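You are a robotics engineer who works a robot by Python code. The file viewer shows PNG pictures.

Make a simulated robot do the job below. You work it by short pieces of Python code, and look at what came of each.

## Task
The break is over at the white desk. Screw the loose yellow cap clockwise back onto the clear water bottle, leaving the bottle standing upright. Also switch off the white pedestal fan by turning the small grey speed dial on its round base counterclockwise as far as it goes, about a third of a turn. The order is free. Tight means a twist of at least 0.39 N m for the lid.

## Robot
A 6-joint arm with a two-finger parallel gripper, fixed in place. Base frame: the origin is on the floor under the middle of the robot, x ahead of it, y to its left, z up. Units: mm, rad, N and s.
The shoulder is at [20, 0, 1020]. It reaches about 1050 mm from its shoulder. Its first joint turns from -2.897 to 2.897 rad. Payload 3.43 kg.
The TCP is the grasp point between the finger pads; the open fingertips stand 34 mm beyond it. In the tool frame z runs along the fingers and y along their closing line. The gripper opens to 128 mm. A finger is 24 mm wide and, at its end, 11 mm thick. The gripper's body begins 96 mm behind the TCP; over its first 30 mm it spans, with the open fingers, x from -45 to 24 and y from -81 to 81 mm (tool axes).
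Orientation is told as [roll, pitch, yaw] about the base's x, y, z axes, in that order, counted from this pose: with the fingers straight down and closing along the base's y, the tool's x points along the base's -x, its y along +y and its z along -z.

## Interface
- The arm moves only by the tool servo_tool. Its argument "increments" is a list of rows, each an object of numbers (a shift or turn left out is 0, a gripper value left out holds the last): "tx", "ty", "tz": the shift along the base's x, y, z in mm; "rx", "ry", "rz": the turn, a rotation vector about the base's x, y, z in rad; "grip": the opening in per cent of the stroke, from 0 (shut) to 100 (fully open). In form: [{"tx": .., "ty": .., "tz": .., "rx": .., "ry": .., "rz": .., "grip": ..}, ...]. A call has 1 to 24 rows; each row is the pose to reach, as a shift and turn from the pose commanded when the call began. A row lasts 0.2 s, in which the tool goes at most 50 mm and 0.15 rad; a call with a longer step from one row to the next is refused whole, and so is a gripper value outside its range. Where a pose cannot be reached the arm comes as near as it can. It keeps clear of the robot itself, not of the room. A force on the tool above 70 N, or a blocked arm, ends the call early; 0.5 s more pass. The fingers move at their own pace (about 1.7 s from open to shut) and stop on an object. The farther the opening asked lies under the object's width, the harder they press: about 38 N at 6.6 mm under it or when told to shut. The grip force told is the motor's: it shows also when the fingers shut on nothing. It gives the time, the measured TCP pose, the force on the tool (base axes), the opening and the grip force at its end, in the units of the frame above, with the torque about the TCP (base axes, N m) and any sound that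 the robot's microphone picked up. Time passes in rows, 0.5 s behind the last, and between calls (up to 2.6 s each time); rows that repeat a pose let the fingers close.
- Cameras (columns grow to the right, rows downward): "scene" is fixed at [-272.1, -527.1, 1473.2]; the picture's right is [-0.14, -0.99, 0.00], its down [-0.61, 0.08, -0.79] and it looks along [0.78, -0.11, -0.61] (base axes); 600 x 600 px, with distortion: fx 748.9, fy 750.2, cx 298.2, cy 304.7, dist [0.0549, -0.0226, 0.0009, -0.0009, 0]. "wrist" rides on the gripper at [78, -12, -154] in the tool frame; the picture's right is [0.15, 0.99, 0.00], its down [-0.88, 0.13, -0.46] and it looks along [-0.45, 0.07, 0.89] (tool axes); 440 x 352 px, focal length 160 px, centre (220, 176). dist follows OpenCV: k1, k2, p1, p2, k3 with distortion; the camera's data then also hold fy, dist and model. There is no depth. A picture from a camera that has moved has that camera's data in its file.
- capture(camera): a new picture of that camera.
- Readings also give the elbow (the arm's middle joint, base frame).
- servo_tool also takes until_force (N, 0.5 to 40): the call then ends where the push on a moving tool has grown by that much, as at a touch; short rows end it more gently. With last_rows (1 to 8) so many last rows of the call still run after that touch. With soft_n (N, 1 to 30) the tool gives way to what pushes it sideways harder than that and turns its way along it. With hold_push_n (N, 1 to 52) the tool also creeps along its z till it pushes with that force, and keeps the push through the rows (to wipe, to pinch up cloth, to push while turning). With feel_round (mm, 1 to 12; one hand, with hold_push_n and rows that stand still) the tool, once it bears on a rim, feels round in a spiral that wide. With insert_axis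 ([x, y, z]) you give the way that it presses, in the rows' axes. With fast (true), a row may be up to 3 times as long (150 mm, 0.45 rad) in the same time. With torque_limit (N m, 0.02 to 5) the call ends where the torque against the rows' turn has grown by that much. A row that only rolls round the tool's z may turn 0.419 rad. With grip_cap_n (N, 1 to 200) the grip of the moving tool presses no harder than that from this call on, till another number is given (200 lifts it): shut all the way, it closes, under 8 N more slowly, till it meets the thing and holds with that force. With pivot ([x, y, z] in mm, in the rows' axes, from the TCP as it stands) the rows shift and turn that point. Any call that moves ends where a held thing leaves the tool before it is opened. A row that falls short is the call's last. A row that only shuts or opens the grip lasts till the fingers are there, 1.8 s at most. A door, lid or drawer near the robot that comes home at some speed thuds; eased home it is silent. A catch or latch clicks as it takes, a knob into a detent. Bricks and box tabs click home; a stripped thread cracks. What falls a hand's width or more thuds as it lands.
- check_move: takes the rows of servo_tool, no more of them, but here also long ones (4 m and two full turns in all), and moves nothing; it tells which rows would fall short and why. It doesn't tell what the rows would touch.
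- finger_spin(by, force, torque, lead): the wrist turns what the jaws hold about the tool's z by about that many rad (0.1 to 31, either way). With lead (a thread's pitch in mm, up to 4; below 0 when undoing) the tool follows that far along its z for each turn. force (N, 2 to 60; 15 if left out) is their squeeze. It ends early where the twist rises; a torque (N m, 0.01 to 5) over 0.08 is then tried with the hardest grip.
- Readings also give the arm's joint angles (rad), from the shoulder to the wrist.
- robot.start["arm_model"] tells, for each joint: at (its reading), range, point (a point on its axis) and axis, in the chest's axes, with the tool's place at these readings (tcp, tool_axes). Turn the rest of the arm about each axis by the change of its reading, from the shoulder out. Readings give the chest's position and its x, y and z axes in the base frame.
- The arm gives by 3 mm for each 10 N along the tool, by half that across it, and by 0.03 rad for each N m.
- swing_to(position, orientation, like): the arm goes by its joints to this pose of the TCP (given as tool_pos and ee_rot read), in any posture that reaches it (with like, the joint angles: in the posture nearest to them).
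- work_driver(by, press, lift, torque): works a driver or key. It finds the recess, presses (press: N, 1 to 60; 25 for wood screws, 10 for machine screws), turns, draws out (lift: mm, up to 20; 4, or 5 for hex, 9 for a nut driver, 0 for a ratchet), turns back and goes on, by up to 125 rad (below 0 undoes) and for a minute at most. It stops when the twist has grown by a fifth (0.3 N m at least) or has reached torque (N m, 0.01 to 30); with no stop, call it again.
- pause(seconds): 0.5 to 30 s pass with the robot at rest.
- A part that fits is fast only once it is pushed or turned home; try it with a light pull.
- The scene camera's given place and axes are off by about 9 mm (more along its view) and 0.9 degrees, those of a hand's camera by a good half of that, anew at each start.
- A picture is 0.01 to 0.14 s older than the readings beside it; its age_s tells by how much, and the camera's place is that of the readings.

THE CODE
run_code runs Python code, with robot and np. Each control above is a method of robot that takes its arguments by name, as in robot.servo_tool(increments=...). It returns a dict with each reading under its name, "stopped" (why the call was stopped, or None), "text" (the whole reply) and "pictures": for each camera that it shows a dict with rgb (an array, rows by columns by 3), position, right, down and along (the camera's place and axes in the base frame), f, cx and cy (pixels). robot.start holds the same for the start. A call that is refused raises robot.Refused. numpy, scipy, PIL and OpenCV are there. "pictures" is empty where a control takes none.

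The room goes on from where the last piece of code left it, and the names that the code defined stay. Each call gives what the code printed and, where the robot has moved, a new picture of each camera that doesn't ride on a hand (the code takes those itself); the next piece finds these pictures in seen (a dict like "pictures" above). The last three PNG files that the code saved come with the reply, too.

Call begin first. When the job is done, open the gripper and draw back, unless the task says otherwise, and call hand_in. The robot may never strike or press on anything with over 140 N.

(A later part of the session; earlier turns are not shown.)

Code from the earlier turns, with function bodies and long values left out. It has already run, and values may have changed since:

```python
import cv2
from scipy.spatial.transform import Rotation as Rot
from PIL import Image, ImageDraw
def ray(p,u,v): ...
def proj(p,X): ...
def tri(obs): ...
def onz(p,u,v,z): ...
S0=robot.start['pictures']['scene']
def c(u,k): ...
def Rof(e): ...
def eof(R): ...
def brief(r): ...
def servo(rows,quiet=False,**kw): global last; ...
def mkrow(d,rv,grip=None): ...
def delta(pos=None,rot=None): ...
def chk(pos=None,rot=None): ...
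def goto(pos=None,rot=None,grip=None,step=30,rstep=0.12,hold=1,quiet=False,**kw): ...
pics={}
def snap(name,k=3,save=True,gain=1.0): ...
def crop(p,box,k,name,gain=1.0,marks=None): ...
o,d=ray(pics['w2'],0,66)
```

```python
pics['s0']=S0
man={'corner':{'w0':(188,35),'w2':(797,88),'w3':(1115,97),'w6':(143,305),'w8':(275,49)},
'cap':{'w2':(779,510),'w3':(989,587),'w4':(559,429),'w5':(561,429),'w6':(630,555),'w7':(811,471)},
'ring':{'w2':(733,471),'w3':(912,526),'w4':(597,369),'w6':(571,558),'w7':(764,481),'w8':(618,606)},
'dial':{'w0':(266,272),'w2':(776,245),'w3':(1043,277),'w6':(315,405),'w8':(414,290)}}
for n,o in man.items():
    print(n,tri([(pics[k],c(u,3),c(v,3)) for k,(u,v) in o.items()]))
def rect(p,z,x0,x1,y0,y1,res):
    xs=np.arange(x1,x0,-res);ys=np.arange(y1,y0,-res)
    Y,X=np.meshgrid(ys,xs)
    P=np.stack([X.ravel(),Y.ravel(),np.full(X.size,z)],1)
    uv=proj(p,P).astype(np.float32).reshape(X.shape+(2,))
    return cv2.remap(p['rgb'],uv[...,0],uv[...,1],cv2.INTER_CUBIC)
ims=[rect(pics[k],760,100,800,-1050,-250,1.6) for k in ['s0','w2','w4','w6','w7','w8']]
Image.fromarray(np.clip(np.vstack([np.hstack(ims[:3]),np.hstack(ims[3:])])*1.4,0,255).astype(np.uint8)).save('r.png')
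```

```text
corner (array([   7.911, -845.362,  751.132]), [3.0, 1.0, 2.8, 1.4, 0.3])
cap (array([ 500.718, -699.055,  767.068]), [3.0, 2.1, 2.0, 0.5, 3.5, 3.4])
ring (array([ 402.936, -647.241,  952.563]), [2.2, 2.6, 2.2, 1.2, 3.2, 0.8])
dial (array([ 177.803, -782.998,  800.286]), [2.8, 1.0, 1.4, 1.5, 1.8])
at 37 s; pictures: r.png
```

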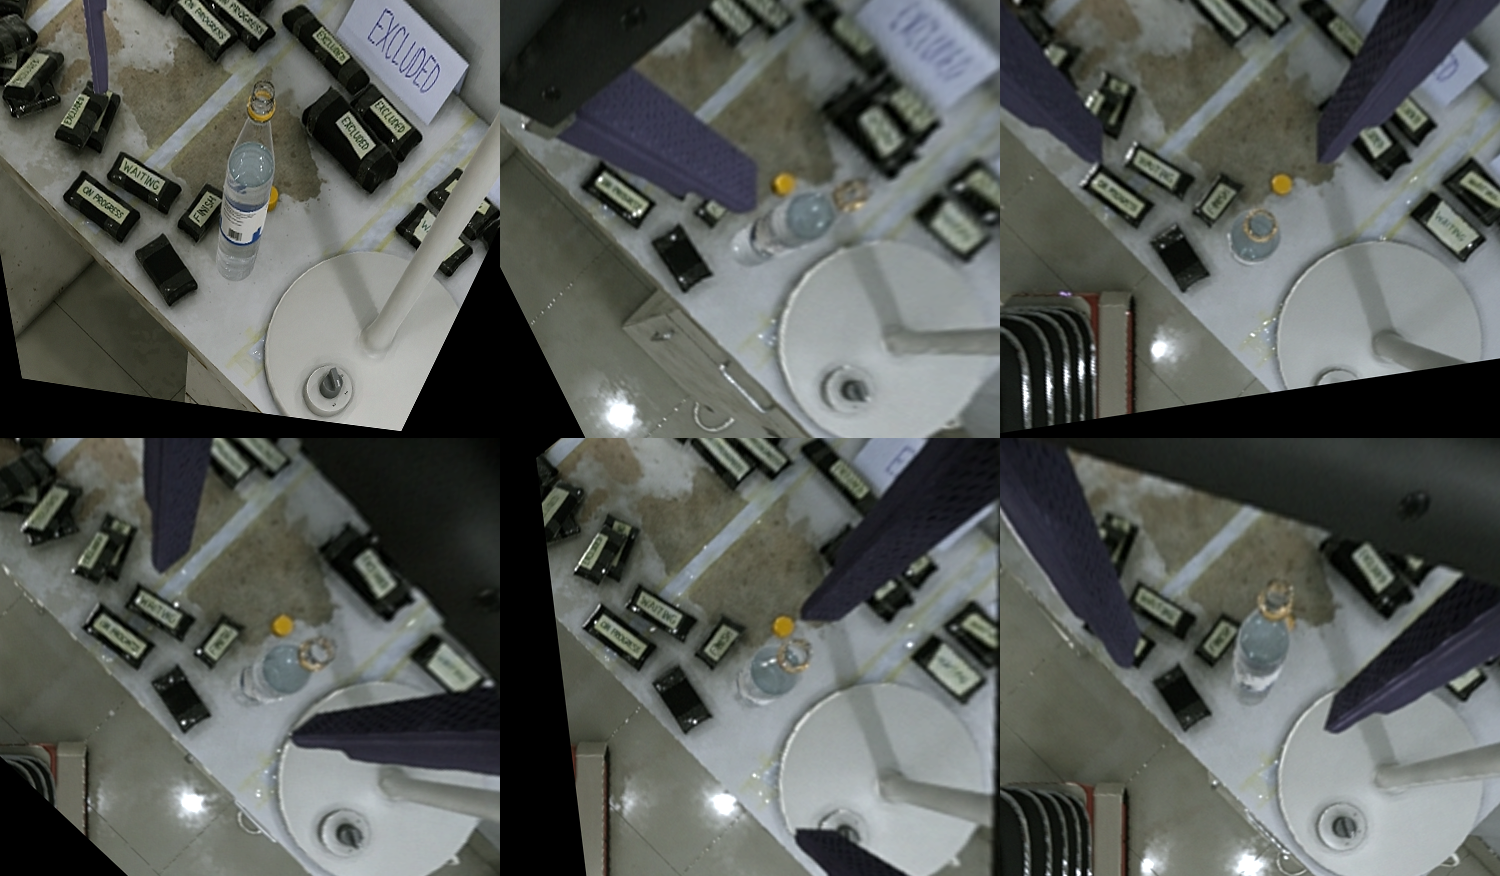

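```python
from scipy.optimize import least_squares
# mask of the gripper in wrist pictures (open fingers)
gm=np.zeros((352,440),np.uint8)
for poly in ([(0,930),(130,800),(125,720),(185,660),(250,615),(400,480),(480,440),(520,450),(520,520),(415,660),(870,700),(790,545),(800,485),(840,490),(960,600),(1100,750),(1140,840),(1320,1040),(1320,1056),(0,1056)],):
    cv2.fillPoly(gm,[np.int32(np.array(poly)/3)],255)
def patch(p,X,half,res):
    g=np.arange(-half,half+1)*res
    A,B=np.meshgrid(g,g)
    P=np.stack([X[0]+A.ravel(),X[1]+B.ravel(),np.full(A.size,X[2])],1)
    if np.any((P-p['position'])@p['along']<30): return None,None
    uv=proj(p,P).astype(np.float32).reshape(A.shape+(2,))
    H,W=p['rgb'].shape[:2]
    ok=(uv[...,0]>1)&(uv[...,0]<W-2)&(uv[...,1]>1)&(uv[...,1]<H-2)
    if W==440: ok&=cv2.remap(gm,uv[...,0],uv[...,1],cv2.INTER_NEAREST)==0
    im=cv2.remap(p['rgb'].astype(np.float32).mean(2),uv[...,0],uv[...,1],cv2.INTER_CUBIC)
    return cv2.GaussianBlur(im,(0,0),1.5),ok
def match(pa,pb,X,half=18,sr=14,res=1.5):
    a,oa=patch(pa,X,half,res);b,ob=patch(pb,X,half+sr,res)
    if a is None or b is None or not oa.all(): return None
    m=cv2.matchTemplate(b,a,cv2.TM_CCOEFF_NORMED)
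    i,j=np.unravel_index(m.argmax(),m.shape)
    if m[i,j]<0.85 or min(i,j)==0 or max(i,j)==2*sr or not ob[i:i+2*half+1,j:j+2*half+1].all(): return None
    dj=0.5*(m[i,j-1]-m[i,j+1])/(m[i,j-1]-2*m[i,j]+m[i,j+1]);di=0.5*(m[i-1,j]-m[i+1,j])/(m[i-1,j]-2*m[i,j]+m[i+1,j])
    return proj(pb,[X[0]+(j+dj-sr)*res,X[1]+(i+di-sr)*res,X[2]])[0],m[i,j]
def corr(p,x):
    q=dict(p);B=np.stack([p['right'],p['down'],p['along']],1)
    q['position']=p['position']+B@x[:3];B2=B@Rot.from_rotvec(x[3:6]).as_matrix()
    q['right'],q['down'],q['along']=B2.T;return q
def tracks(views,refs,z=762):
    T=[]
    for ref in refs:
        im=rect(views[ref],z,0,1000,-1100,0,1.5).mean(2).astype(np.float32)
        im=cv2.GaussianBlur(im,(0,0),2)
        pts=cv2.goodFeaturesToTrack(im,250,0.02,22,blockSize=21)[:,0]
        for u,v in pts:
            X=np.array([1000-v*1.5,0-u*1.5,z])
            if (X[0]-8)*0.77-(X[1]+845)*0.63<25: continue   # off the desk
            if np.hypot(X[0]-410,X[1]+660)<85 or np.hypot(X[0]-250,X[1]+860)<215: continue
            t={ref:proj(views[ref],X)[0]}
            for k in views:
                if k==ref: continue
                m=match(views[ref],views[k],X)
                if m is not None: t[k]=m[0]
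            if len(t)>=4: T.append(t)
    return T
names=['s0','w0','w1','w2','w3','w4','w6','w7','w8']
T=tracks({k:pics[k] for k in names},['w4','w6','w7'])
print(len(T),{k:sum(k in t for t in T) for k in names})
from scipy.sparse import lil_matrix
def BA(T,names):
    X0=np.array([tri([(pics[k],*uv) for k,uv in t.items()])[0] for t in T])
    nv=len(names);n0=12+6*nv
    idx={k:[i for i,t in enumerate(T) if k in t] for k in names}
    uvs={k:np.array([T[i][k] for i in idx[k]]).reshape(-1,2) for k in names}
    def cams(x):
        return {k:corr(corr(pics[k],x[6:12] if k[0]=='s' else x[:6]),x[12+6*j:18+6*j]) for j,k in enumerate(names)}
    sig=np.r_[[3]*3,[.006]*3,[6]*3,[.01]*3,np.tile([.4,.4,.4,.001,.001,.001],nv)]
    def f(x):
        C=cams(x);X=x[n0:].reshape(-1,3);r=[x[:n0]/sig]
        for k in names:
            if len(idx[k]):
                e=(proj(C[k],X[idx[k]])-uvs[k]).ravel()/(0.8 if k[0]=='s' else 0.3)
                r.append(np.sign(e)*np.sqrt(np.log1p(e**2)))
        return np.concatenate(r)
    x0=np.r_[np.zeros(n0),X0.ravel()]
    m=len(f(x0));J=lil_matrix((m,len(x0)),dtype=int)
    for i in range(n0): J[i,i]=1
    row=n0
    for j,k in enumerate(names):
        for i in idx[k]:
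            J[row:row+2,(6 if k[0]=='s' else 0):(12 if k[0]=='s' else 6)]=1;J[row:row+2,12+6*j:18+6*j]=1;J[row:row+2,n0+3*i:n0+3*i+3]=1;row+=2
    from scipy.optimize._numdiff import approx_derivative,group_columns
    J=J.tocsr();g=group_columns(J)
    s=least_squares(f,x0,jac=lambda x:approx_derivative(f,x,method='2-point',abs_step=1e-6,sparsity=(J,g)).toarray(),x_scale='jac',max_nfev=40)
    cov=np.linalg.inv(s.jac.T@s.jac)
    print('wrist',s.x[:3],s.x[3:6]*1000,'sd',np.sqrt(np.diag(cov))[:3],np.sqrt(np.diag(cov))[3:6]*1000);print('scene',s.x[6:9],s.x[9:12]*1000,'cost',s.cost,m,'med',np.median(abs(s.fun[n0:])))
    return s.x[:6],s.x[6:12],cams(s.x),s.x[n0:].reshape(-1,3)
xw,xs,C,XX=BA(T,names)
print(np.percentile(XX[:,2],[5,25,50,75,95]))
for n,o in man.items():
    print(n,tri([(C[k],c(u,3),c(v,3)) for k,(u,v) in o.items() if k in C]))
```

```text
60 {'s0': 1, 'w0': 33, 'w1': 48, 'w2': 32, 'w3': 24, 'w4': 53, 'w6': 47, 'w7': 52, 'w8': 22}
wrist [ 1.111 -2.876 -4.427] [-2.496  3.172 -1.904] sd [0.702 0.812 0.739] [1.175 1.361 1.229]
scene [ 3.972 -2.586  0.542] [ 7.853 12.069  0.042] cost 78.68730602492938 690 med 0.24489242676928957
[750.31  757.66  761.967 763.859 768.992]
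corner (array([   3.792, -846.907,  746.637]), [0.7, 0.7, 1.3, 1.1, 0.5])
cap (array([ 502.911, -699.897,  758.201]), [1.6, 1.0, 0.7, 1.2, 1.1])
ring (array([ 402.158, -645.982,  949.664]), [2.7, 0.4, 1.0, 0.7, 1.4, 1.4])
dial (array([ 175.037, -783.787,  796.012]), [1.1, 0.2, 1.2, 0.6, 1.5])
at 37 s; pictures: none, as the robot has not moved
```

```python
def cam(n): return corr(pics[n],xs if n[0]=='s' else xw)
# pole: edges in w8,w6,w4 -> foot
print('pole foot',tri([(C['w8'],c(378,3),c(392,3)),(C['w6'],c(350,3),c(505,3)),(C['w4'],c(368,3),c(85,3)),(C['w2'],c(724,3),c(301,3))]))
goto([200,-660,1060],[0,0,-0.77])
goto([150,-720,960],[0,0,-0.77]);snap('w9')
sc=robot.capture(camera='scene')['pictures']['scene'];pics['s1']=sc
crop(S0,(420,500,520,600),10,'d',1.4)
```

```text
pole foot (array([ 249.834, -846.298,  800.047]), [2.0, 1.9, 3.0, 4.8])
t 40.0 pos [200.8, -659.3, 1060.2] rot [-0.003, 0.002, -0.771] F [-0.4, -0.2, 1.0] T [-0.03, 0.0, 0.02] gap 128.0 ff 0.0 q [1.302, 0.674, 0.0, 0.983, -0.003, 1.485, -0.531] stop None
    ["joints allow a turn about the tool's z of: [3.491, -2.443]"]
t 41.8 pos [149.7, -722.6, 960.2] rot [-0.001, 0.005, -0.768] F [0.5, 0.6, -0.1] T [-0.01, -0.01, 0.0] gap 128.0 ff 0.1 q [1.391, 0.878, 0.0, 0.869, -0.003, 1.398, -0.621] stop None
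    ["joints allow a turn about the tool's z of: [3.491, -2.269]"]
at 43 s; pictures: scene, w9.png, d.png
```

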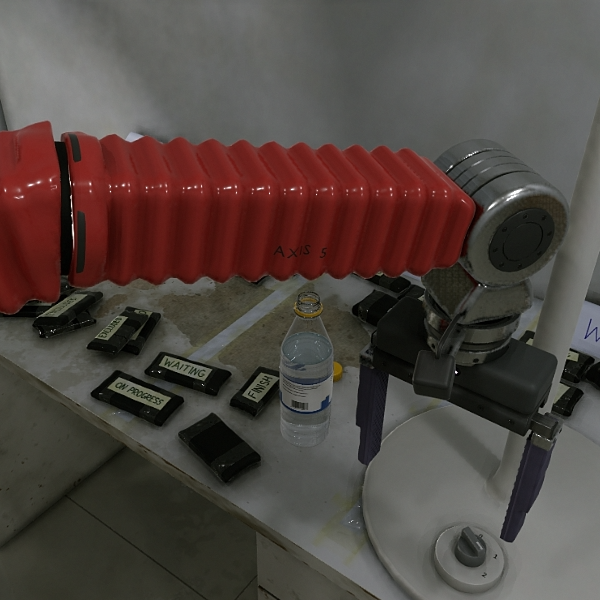

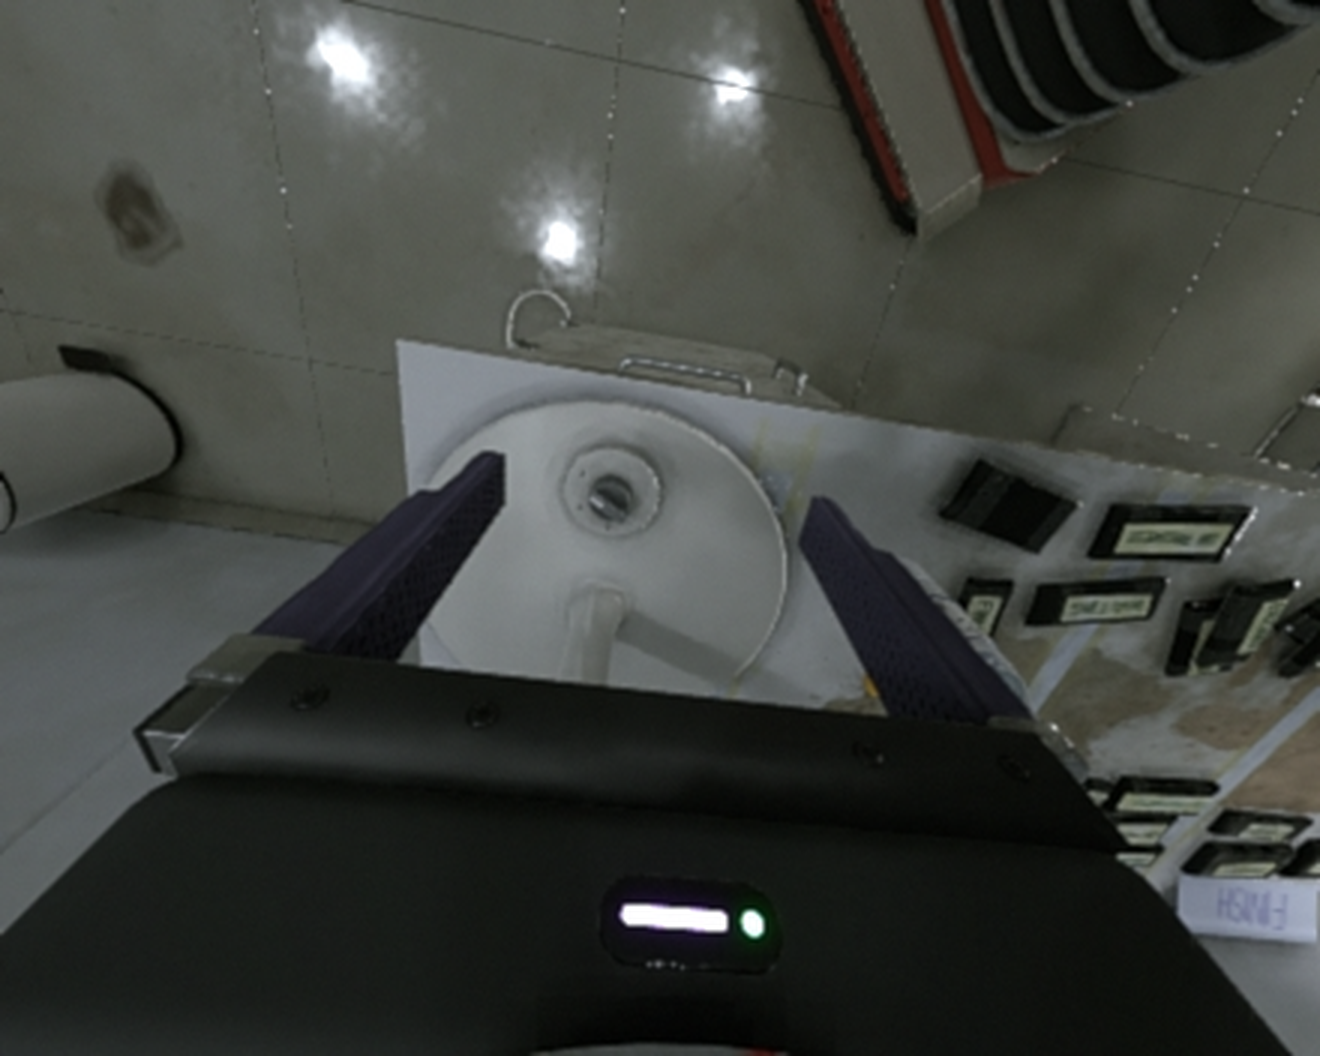

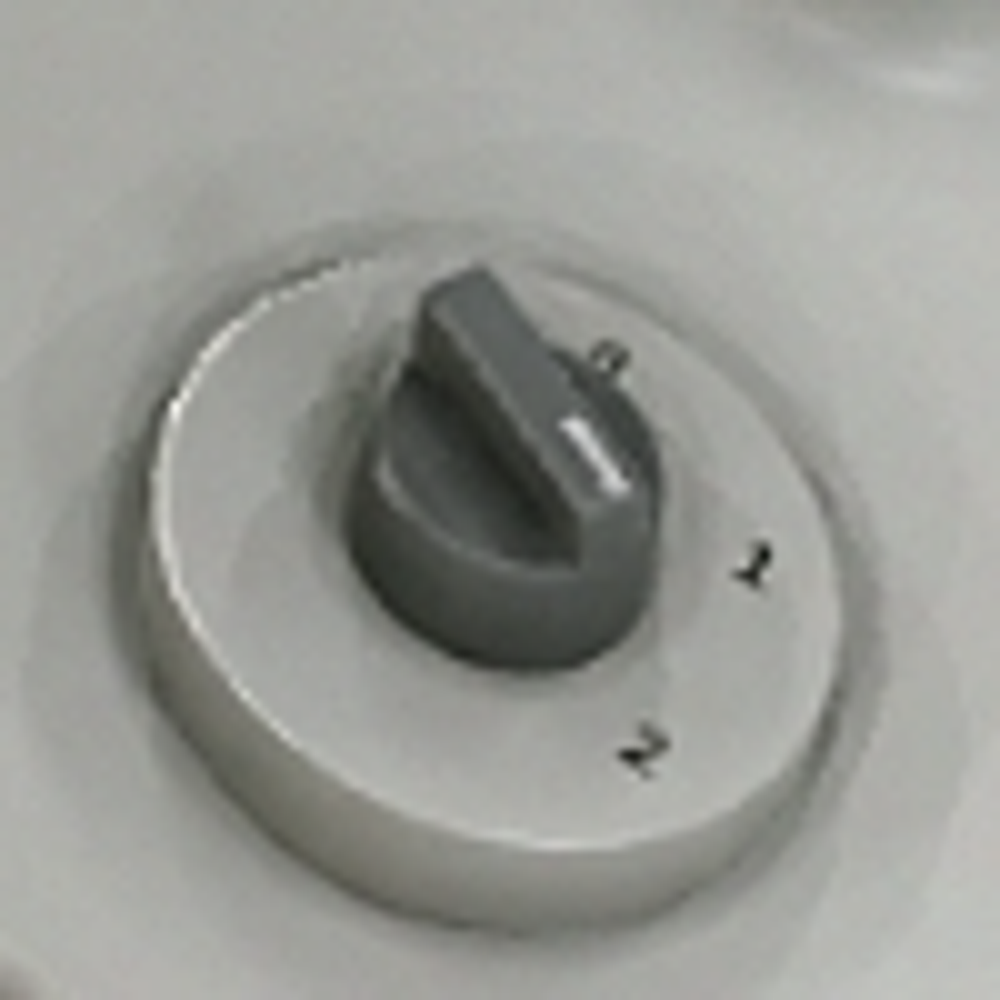

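```python
pics['s0']=dict(S0)
views={k:cam(k) for k in names+['w9']}
# start for the scene camera from a few points
P3=[[402.2,-646,949.7],[175,-783.8,797]];P2=[[c(771,2.5),c(773,2.5)],[471.5,543.5]]
for a,b in [((345,985),{'w4':(803,445),'w6':(811,385),'w7':(873,168),'w9':(1167,538)}),((462,920),{'w4':(736,471),'w6':(785,458),'w7':(900,262),'w9':(1108,606)}),((650,970),{'w4':(660,419),'w6':(683,482),'w7':(811,368)}),((1028,797),{'w6':(596,662),'w8':(507,655)})]:
    X,e=tri([(views[k],c(u,3),c(v,3)) for k,(u,v) in b.items()]);print(X,e);P3.append(X);P2.append([c(a[0],2.5),c(a[1],2.5)])
P3=np.array(P3);P2=np.array(P2)
s_=least_squares(lambda x:np.r_[(proj(corr(S0,x),P3)-P2).ravel(),x[:3]/6,x[3:]/.01],np.zeros(6));print(s_.x,s_.fun)
xs=s_.x;views['s0']=cam('s0')
names=list(views)
T=tracks(views,['w4','w6','w7','w9'])
print(len(T),{k:sum(k in t for t in T) for k in names})
T.append({'s0':P2[0],**{k:np.array([c(u,3),c(v,3)]) for k,(u,v) in man['ring'].items()}})
T.append({'s0':P2[1],**{k:np.array([c(u,3),c(v,3)]) for k,(u,v) in man['dial'].items()}})
xw,xs,C,XX=BA(T,names);print(XX[-2:])
crop(pics['w9'],(178,140,230,185),20,'d',1.5)
```

```text
[ 482.979 -435.885  760.485] [2.6, 2.4, 0.7, 1.2]
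[ 523.58  -498.549  765.125] [5.9, 2.5, 3.4, 2.7]
[ 475.77  -594.661  758.289] [0.9, 1.0, 1.6]
[ 573.879 -829.725  782.729] [0.9, 0.9]
[-2.363  0.864  8.83   0.01   0.019 -0.006] [ 0.121 -2.454 -1.339  1.687  2.141  1.211  1.643  0.098 -0.793  1.053
 -1.637 -1.778 -0.394  0.144  1.472  0.981  1.894 -0.648]
95 {'s0': 70, 'w0': 40, 'w1': 74, 'w2': 48, 'w3': 30, 'w4': 77, 'w6': 67, 'w7': 81, 'w8': 31, 'w9': 36}
wrist [ 0.993 -2.684 -4.886] [-2.512  3.586 -0.735] sd [0.533 0.632 0.648] [0.948 1.058 1.085]
scene [-3.057 -1.012 17.107] [ 8.899 20.519 -7.536] cost 240.56142772112727 1206 med 0.30638762861854485
[[ 402.371 -646.269  949.855]
 [ 174.556 -784.39   794.012]]
at 43 s; pictures: d.png
```

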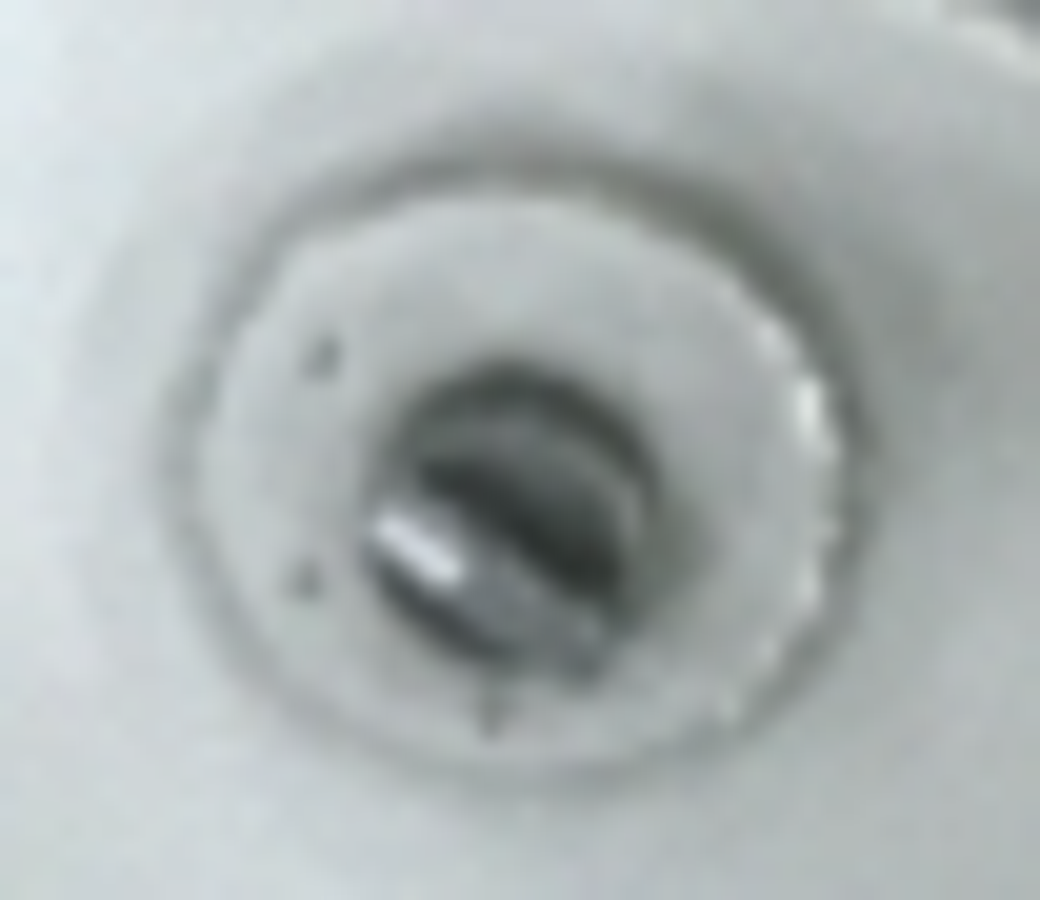

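```python
def S(u,v): return (C['s0'],420+c(u,10),500+c(v,10))
def W(u,v): return (C['w9'],178+c(u,20),140+c(v,20))
for n,a,b in [('1',(755,565),(305,580)),('2',(645,750),(322,358)),('0',(606,362),(490,712)),('mark',(594,456),(418,545)),('far end',(455,285),(590,650))]:
    print(n,tri([S(*a),W(*b)]))
def fitc(pts):
    pts=np.array(pts);A=np.c_[2*pts[:,:2],np.ones(len(pts))];s=np.linalg.lstsq(A,(pts[:,:2]**2).sum(1),rcond=None)[0]
    r=np.sqrt(s[2]+s[0]**2+s[1]**2);return s[:2],round(r,1),np.round(np.linalg.norm(pts[:,:2]-s[:2],axis=1)-r,1)
for z in (778,783,788):
    print(z,'plate',fitc([onz(*S(*a),z) for a in [(160,520),(175,405),(270,300),(200,660),(350,795),(560,850),(720,815),(835,670),(800,470),(640,300)]])[:2],
    fitc([onz(*W(*a),z) for a in [(500,185),(690,235),(800,350),(840,480),(760,700),(520,770),(280,670),(200,460),(290,245)]])[:2])
    print('  knob base',fitc([onz(*S(*a),z) for a in [(348,520),(380,600),(450,655),(530,675),(600,655),(650,600)]]))
for z in (794,797,800):
    print(z,'knob top',fitc([onz(*S(*a),z) for a in [(382,450),(400,505),(470,560),(560,572),(405,375),(640,430),(590,370)]]))
# pole edges
def poleline(p,u,v):
    o,d=ray(p,u,v);return o,d
E=[('s0',1500/2.5,250/2.5),('s0',1363/2.5,750/2.5),('s0',1262/2.5,1150/2.5),('s0',1462/2.5,750/2.5),('s0',1345/2.5,1150/2.5),('w8',0,494/3),('w8',0,584/3),('w8',200/3,424/3),('w8',200/3,490/3),('w2',0,172/3),('w2',0,224/3),('w2',400/3,238/3),('w2',400/3,274/3),('w6',0,716/3),('w6',0,794/3)]
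def fp(x):
    r=[]
    for k,u,v in E:
        o,d=ray(C[k],u-.3,v-.3);n=np.cross(d,[x[3],x[4],1]);n/=np.linalg.norm(n)
        r.append(abs(n@(np.array([x[0],x[1],900])-o))-x[2])
    return r
s_=least_squares(fp,[250,-850,17,0,0]);print(s_.x,s_.fun)
```

```text
1 (array([ 168.62 , -808.479,  789.655]), [0.1, 0.1])
2 (array([ 149.274, -789.587,  790.433]), [0.2, 0.2])
0 (array([ 193.292, -801.328,  790.788]), [0.3, 0.3])
mark (array([ 165.274, -785.347,  816.995]), [0.0, 0.0])
far end (array([ 183.415, -776.553,  821.515]), [0.2, 0.2])
778 plate (array([ 182.111, -787.239]), np.float64(35.6)) (array([ 177.472, -786.322]), np.float64(36.9))
  knob base (array([ 182.332, -787.677]), np.float64(15.8), array([-0. ,  0. ,  0. ,  0.1, -0.2,  0.1]))
783 plate (array([ 178.904, -785.333]), np.float64(35.4)) (array([ 176.094, -784.65 ]), np.float64(36.4))
  knob base (array([ 179.123, -785.768]), np.float64(15.7), array([-0. ,  0. ,  0. ,  0.1, -0.2,  0.1]))
788 plate (array([ 175.696, -783.428]), np.float64(35.1)) (array([ 174.716, -782.978]), np.float64(35.8))
  knob base (array([ 175.914, -783.859]), np.float64(15.6), array([-0. ,  0. ,  0. ,  0.1, -0.2,  0.1]))
794 knob top (array([ 181.327, -786.535]), np.float64(14.0), array([-0.2,  0.4,  0.2, -0.3, -0.3, -0.1,  0.3]))
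797 knob top (array([ 179.36 , -785.368]), np.float64(14.0), array([-0.2,  0.4,  0.2, -0.3, -0.3, -0.1,  0.3]))
800 knob top (array([ 177.393, -784.2  ]), np.float64(13.9), array([-0.2,  0.4,  0.2, -0.3, -0.3, -0.1,  0.3]))
[ 248.051 -857.586   15.017    0.005    0.009] [-0.129  1.476  1.056  1.114  1.461 -0.876  0.414  1.007  0.312 -0.936
 -1.311 -1.165 -0.713 -0.632 -1.076]
at 43 s; pictures: none, as the robot has not moved
```

```python
D=np.array([174.4,-782.8])
chk([*D,828],[0,0,-1.3]);chk([*D,865],[0,0,-1.3]);chk([*D,880],[0,0,-1.3])
goto([165,-762,900],[0,0,-1.0],grip=42,step=20)
goto([*D,866],[0,0,-1.3],step=10,rstep=0.08,hold=2,until_force=8)
snap('w10')
```

```text
every row is in reach
every row is in reach
every row is in reach
t 47.4 pos [164.1, -759.8, 899.0] rot [0.002, 0.004, -1.003] F [0.3, -0.5, -0.3] T [0.0, 0.0, 0.01] gap 53.4 ff 0.1 q [1.384, 1.087, 0.0, 0.627, 0.0, 1.431, -0.38] stop None
    ["joints allow a turn about the tool's z of: [3.316, -2.618]"]
t 50.0 pos [174.3, -783.3, 866.9] rot [0.0, -0.004, -1.297] F [-1.0, 0.7, -0.9] T [0.0, 0.0, -0.03] gap 53.4 ff 0.1 q [1.377, 1.299, 0.0, 0.295, 0.002, 1.543, -0.08] stop None
    ['mean force: [0.03, 0.21, 0.18]', "joints allow a turn about the tool's z of: [2.967, -2.793]"]
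at 51 s; pictures: scene, w10.png
```

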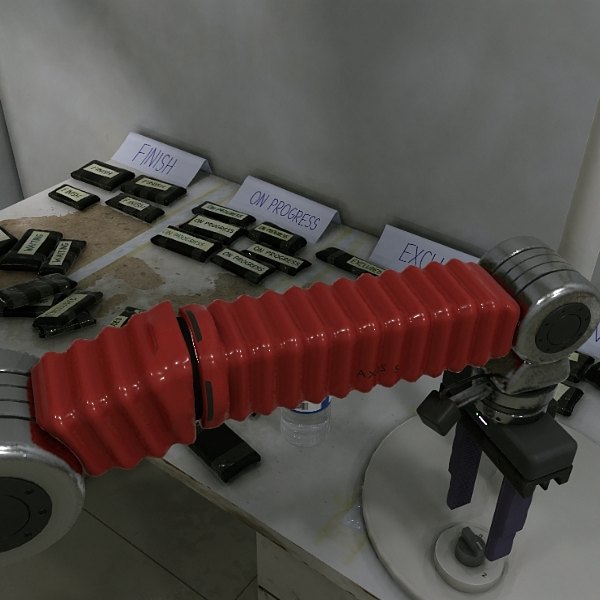

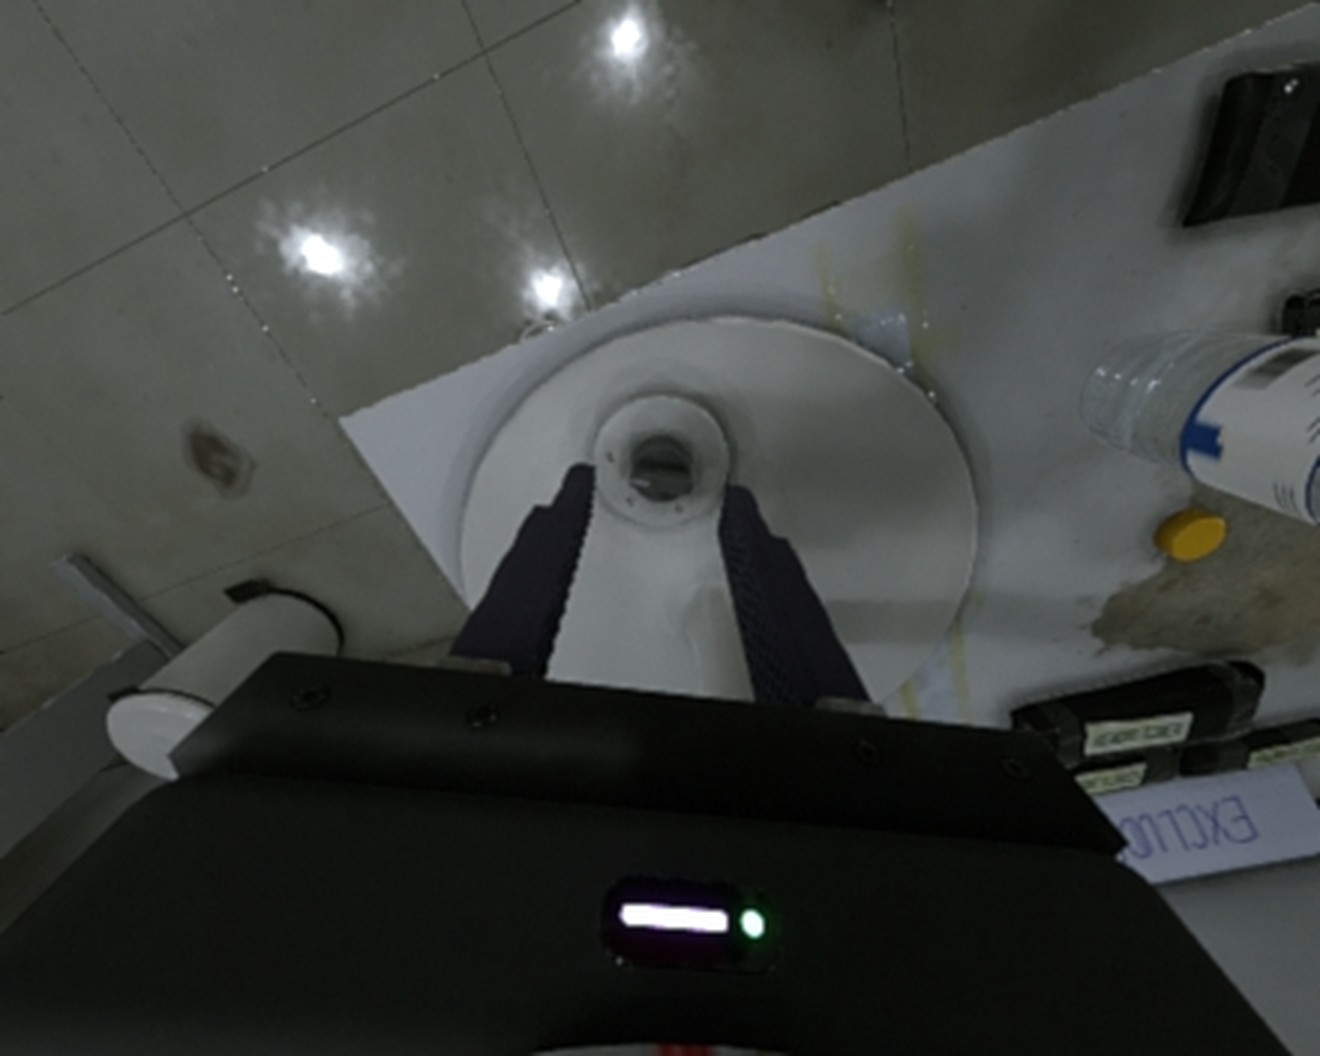

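```python
def circ(cx,cy,z,r,n=24):
    a=np.arange(n)*2*np.pi/n;return np.stack([cx+r*np.cos(a),cy+r*np.sin(a),np.full(n,z)],1)
p=cam('w10');crop(p,(188,122,252,186),14,'d0',1.5,proj(p,np.r_[circ(*D,790,35.2),circ(*D,790,15.6),circ(*D,804,14)]))
goto([*D,828],[0,0,-1.3],step=4,hold=2,until_force=3)
snap('w11',save=False);p=cam('w11');crop(p,(180,122,260,202),12,'d1',1.5,proj(p,np.r_[circ(*D,790,35.2),circ(*D,790,15.6),circ(*D,804,14)]))
```

```text
t 55.1 pos [176.5, -783.3, 825.9] rot [0.0, -0.004, -1.297] F [0.7, -0.1, -0.2] T [0.02, -0.02, 0.01] gap 53.4 ff 0.0 q [1.375, 1.3, 0.0, 0.391, 0.002, 1.447, -0.079] stop None
    ['mean force: [-0.09, -0.03, -0.2]', "joints allow a turn about the tool's z of: [2.967, -2.793]"]
at 56 s; pictures: scene, d0.png, d1.png
```

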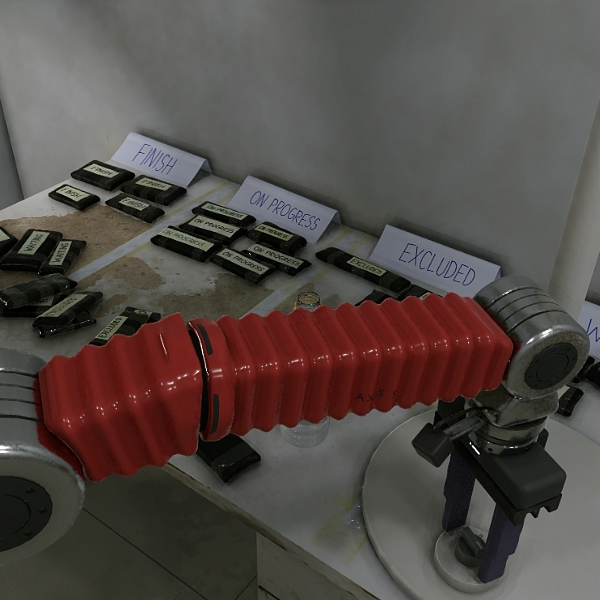

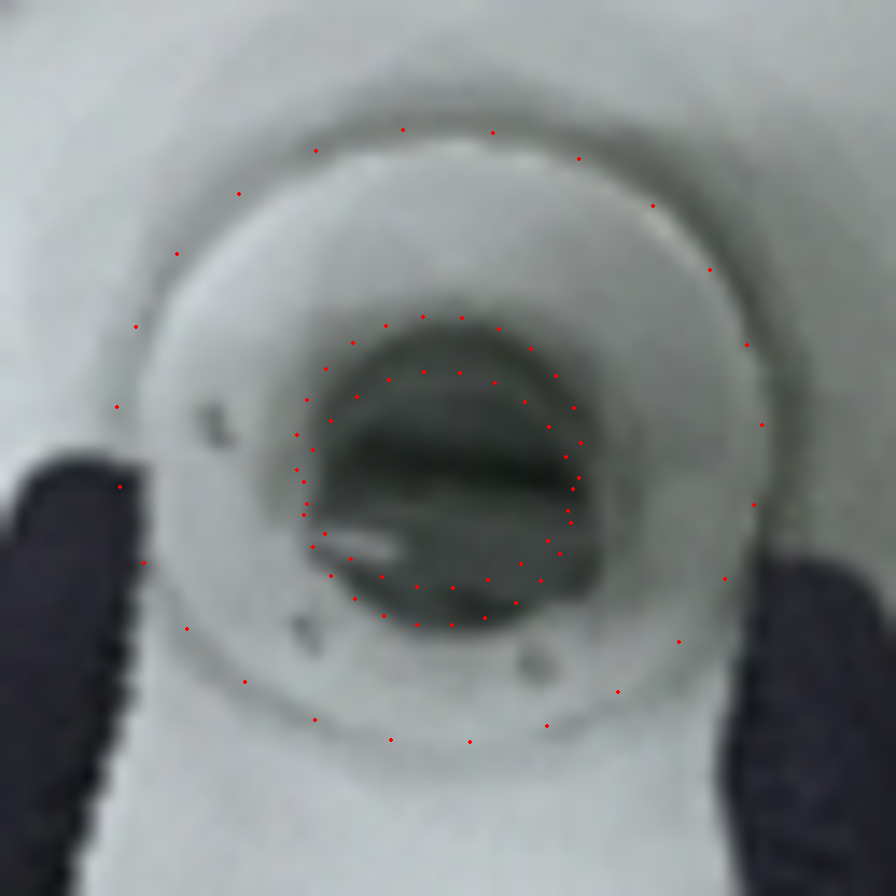

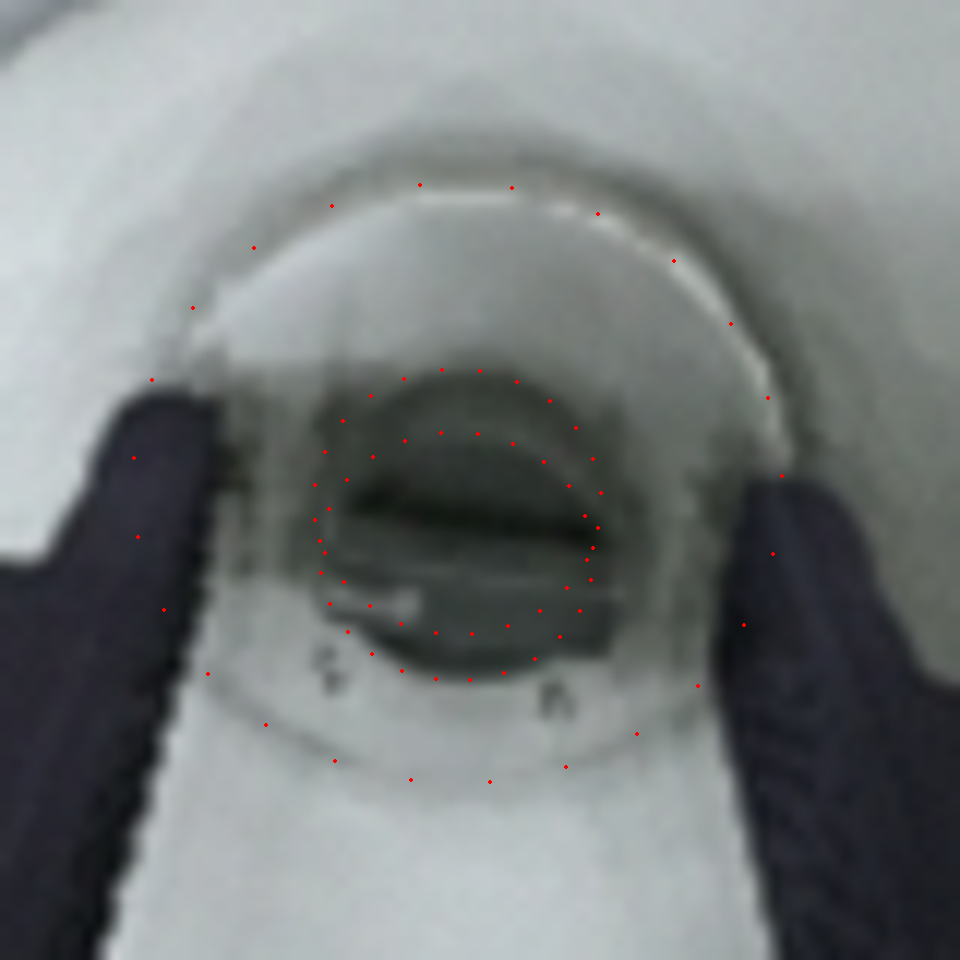

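```python
r=servo([{'grip':0}]*4,grip_cap_n=18)
```

```text
t 60.4 pos [176.2, -783.1, 826.4] rot [0.0, -0.004, -1.304] F [0.4, 0.1, 1.6] T [0.02, -0.01, 0.03] gap 30.9 ff 15.1 q [1.375, 1.297, 0.0, 0.394, 0.0, 1.445, -0.072] stop None
    ['mean force: [-0.04, 0.03, 0.41]', "joints allow a turn about the tool's z of: [2.967, -2.793]"]
at 61 s; pictures: scene
```

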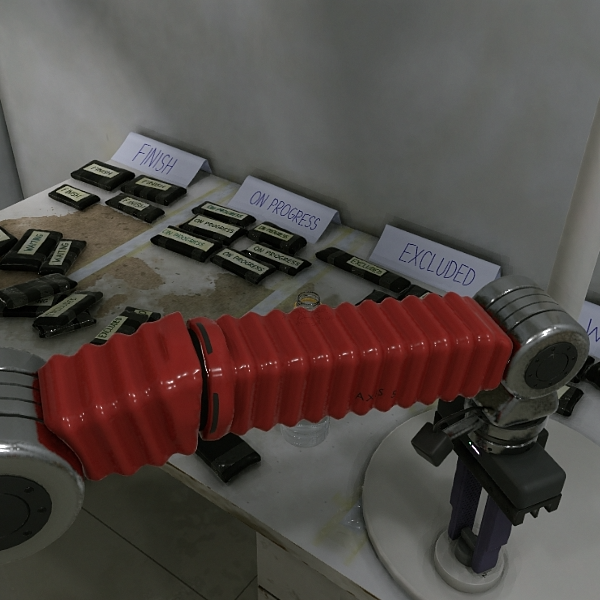

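```python
r=servo([{'rz':0.05*i} for i in range(1,11)],torque_limit=0.3)
if not r['stopped']:
    r=servo([{'rz':0.05*i} for i in range(1,12)],torque_limit=0.3)
snap('w12',save=False);crop(pics['w12'],(180,122,260,202),10,'d1',1.5)
```

```text
t 64.9 pos [176.1, -783.0, 826.4] rot [0.001, -0.006, -0.805] F [2.3, 2.4, 2.0] T [0.04, -0.12, 0.01] gap 30.9 ff 15.2 q [1.375, 1.29, 0.0, 0.41, 0.003, 1.435, -0.574] stop None
    ["joints allow a turn about the tool's z of: [3.491, -2.443]"]
t 67.7 pos [176.0, -783.0, 826.4] rot [0.0, -0.008, -0.253] F [2.9, 1.3, -0.5] T [-0.01, -0.13, 0.03] gap 30.9 ff 14.9 q [1.377, 1.299, 0.0, 0.394, 0.007, 1.447, -1.124] stop None
    ["joints allow a turn about the tool's z of: [4.014, -1.745]", 'heard: click']
at 68 s; pictures: scene, d1.png
```

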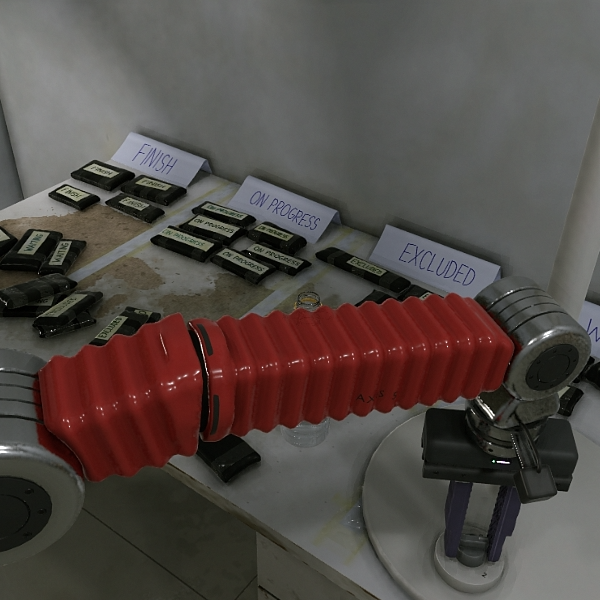

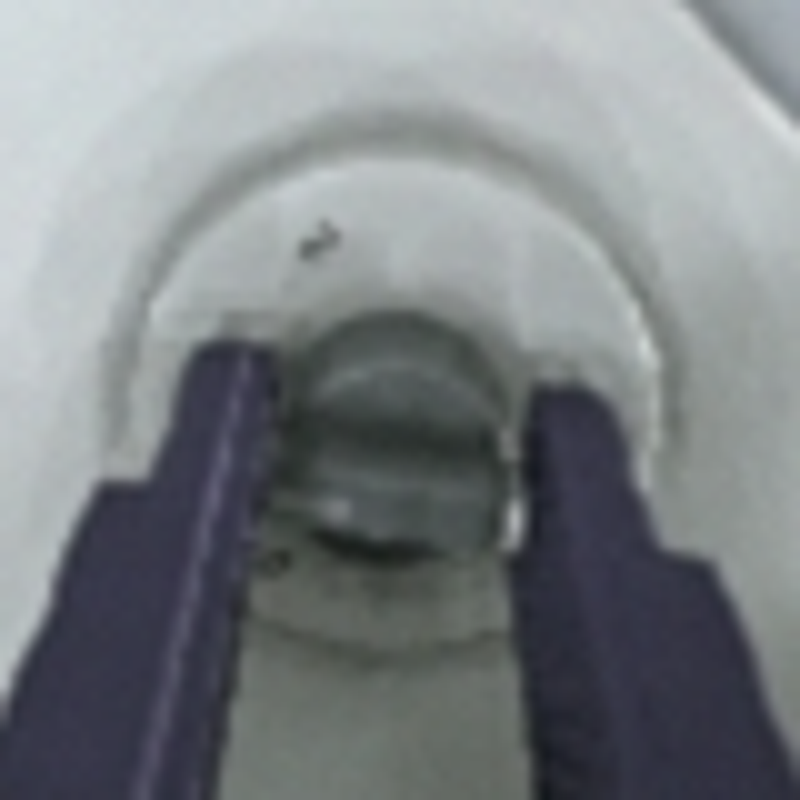

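```python
servo([{'grip':38}]*2)
goto([175.6,-783.3,826.6],[0,0,-1.42],hold=2)
servo([{'grip':0}]*4,grip_cap_n=18)
r=servo([{'rz':0.05*i} for i in range(1,19)],torque_limit=0.25)
snap('w13',save=False);crop(pics['w13'],(180,122,260,202),10,'d1',1.5)
```

```text
t 71.4 pos [174.7, -784.7, 828.9] rot [0.0, -0.001, -0.252] F [-0.1, -0.3, -0.4] T [0.01, -0.01, -0.01] gap 48.8 ff 0.0 q [1.375, 1.304, 0.0, 0.38, 0.002, 1.456, -1.124] stop None
    ['mean force: [1.0, -0.07, -0.42]', "joints allow a turn about the tool's z of: [4.014, -1.745]"]
t 74.1 pos [176.3, -782.3, 826.6] rot [-0.004, -0.001, -1.421] F [0.3, -0.4, 0.6] T [0.01, 0.02, 0.0] gap 48.8 ff 0.1 q [1.372, 1.288, 0.0, 0.417, -0.003, 1.435, 0.051] stop None
    ['mean force: [0.23, -0.36, 0.55]', "joints allow a turn about the tool's z of: [2.967, -2.967]"]
t 77.3 pos [175.4, -782.2, 825.4] rot [-0.006, 0.001, -1.421] F [-3.5, 0.7, 0.1] T [0.05, 0.0, 0.0] gap 31.2 ff 15.2 q [1.374, 1.295, 0.0, 0.405, -0.005, 1.443, 0.051] stop None
    ['mean force: [-0.86, 0.17, 0.02]', "joints allow a turn about the tool's z of: [2.967, -2.967]"]
t 81.4 pos [174.1, -783.1, 826.6] rot [-0.008, 0.004, -0.527] F [-5.3, -3.0, 1.2] T [0.02, 0.09, 0.01] gap 31.2 ff 15.3 q [1.374, 1.285, 0.0, 0.426, -0.009, 1.428, -0.846] stop None
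    ["joints allow a turn about the tool's z of: [3.84, -2.094]"]
at 82 s; pictures: scene, d1.png
```

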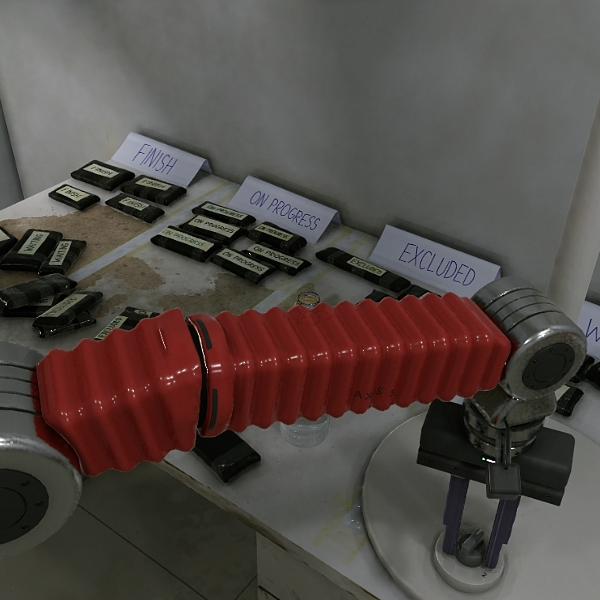

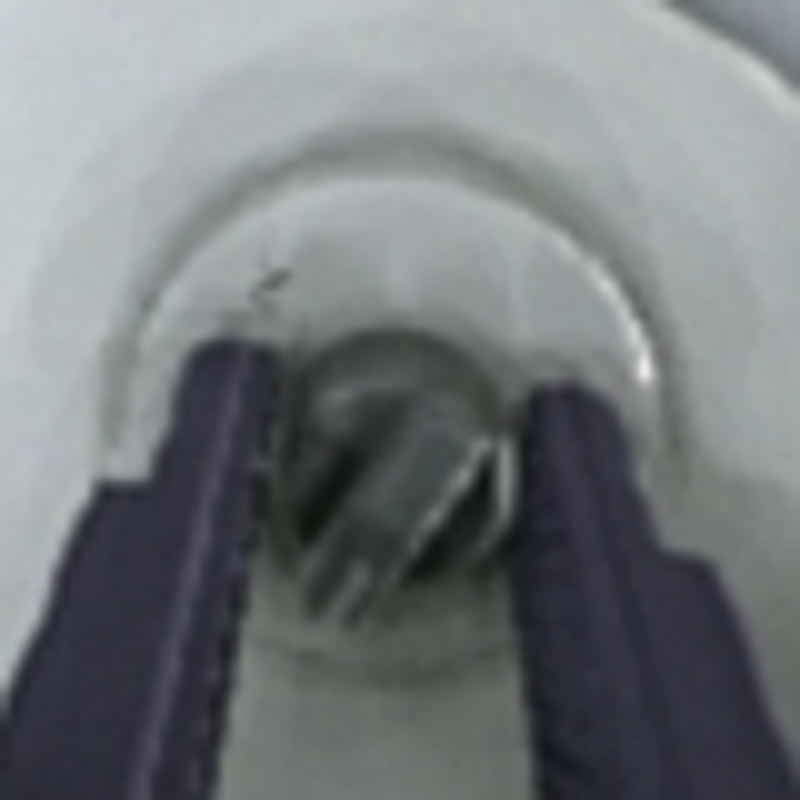

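```python
r=servo([{'rz':0.02*i,'tx':-0.6,'ty':-0.4} for i in range(1,17)],torque_limit=0.15)
snap('w14',save=False);crop(pics['w14'],(180,122,260,202),10,'d1',1.5)
```

```text
t 86.2 pos [173.8, -783.2, 826.6] rot [-0.009, 0.003, -0.372] F [-1.0, 0.8, 2.1] T [0.05, 0.06, 0.0] gap 31.2 ff 14.8 q [1.374, 1.283, 0.0, 0.428, -0.007, 1.426, -1.0] stop stopped in row 10: the torque grew by the amount asked; the commanded pose is now the measured one
    ["joints allow a turn about the tool's z of: [4.014, -1.92]", 'heard: click', 'stopped in row 10: the torque grew by the amount asked; the commanded pose is now the measured one']
at 87 s; pictures: scene, d1.png
```

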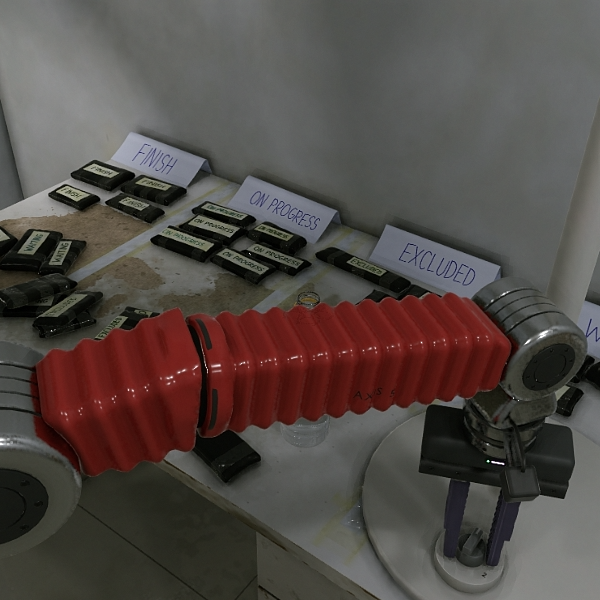

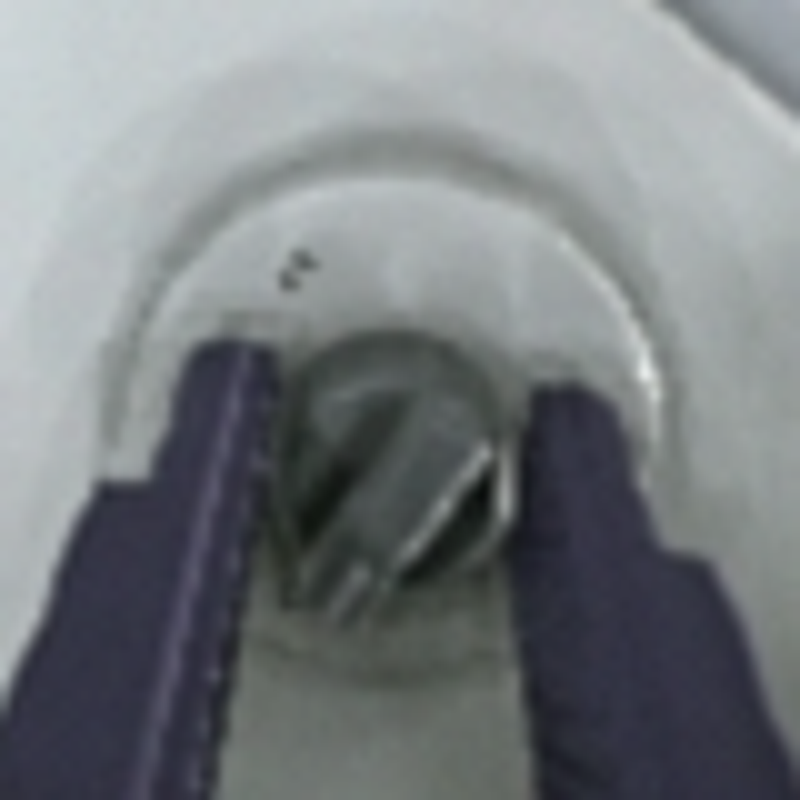

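```python
r=servo([{'rz':0.012*i} for i in range(1,11)],torque_limit=0.18)
servo([{'grip':42}]*2)
goto([174,-780,866],[0,0,-0.77],step=10,hold=1)
snap('w15',save=False);crop(pics['w15'],(180,122,260,202),10,'d1',1.5)
goto([165,-740,930],[0,0,-0.77],step=20)
goto([220,-600,1080],[0,0,-0.77],step=30)
pics['s2']=robot.capture(camera='scene')['pictures']['scene'];crop(pics['s2'],(420,500,520,600),8,'d',1.4)
```

```text
t 89.8 pos [173.9, -783.3, 826.6] rot [-0.009, 0.005, -0.36] F [-0.8, 0.2, 1.8] T [0.03, 0.01, 0.02] gap 31.2 ff 18.5 q [1.374, 1.283, 0.0, 0.426, -0.007, 1.426, -1.012] stop stopped in row 4: the torque grew by the amount asked; the commanded pose is now the measured one
    ["joints allow a turn about the tool's z of: [4.014, -1.92]", 'stopped in row 4: the torque grew by the amount asked; the commanded pose is now the measured one']
t 91.2 pos [174.9, -782.9, 825.1] rot [-0.007, 0.005, -0.36] F [0.6, 0.3, 0.2] T [0.02, 0.04, 0.01] gap 53.9 ff 0.0 q [1.374, 1.285, 0.0, 0.426, -0.007, 1.426, -1.012] stop None
    ['mean force: [-0.17, -0.09, 0.42]', "joints allow a turn about the tool's z of: [4.014, -1.92]"]
t 93.0 pos [173.6, -781.8, 867.0] rot [-0.004, -0.002, -0.772] F [-0.4, 0.0, -0.1] T [0.01, 0.04, -0.01] gap 53.9 ff 0.1 q [1.375, 1.272, 0.0, 0.346, -0.002, 1.52, -0.604] stop None
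    ["joints allow a turn about the tool's z of: [3.491, -2.269]"]
t 95.0 pos [164.6, -738.7, 930.8] rot [0.001, 0.002, -0.77] F [0.1, 0.3, 1.0] T [-0.03, 0.01, 0.0] gap 53.9 ff 0.1 q [1.375, 0.965, 0.0, 0.78, 0.0, 1.398, -0.606] stop None
    ["joints allow a turn about the tool's z of: [3.491, -2.269]"]
t 97.2 pos [221.9, -597.4, 1079.3] rot [-0.001, 0.002, -0.77] F [0.4, 0.2, 0.1] T [-0.05, -0.02, 0.0] gap 53.9 ff 0.1 q [1.246, 0.506, 0.0, 1.208, 0.0, 1.429, -0.476] stop None
    ["joints allow a turn about the tool's z of: [3.491, -2.443]"]
at 97 s; pictures: scene, d1.png, d.png
```

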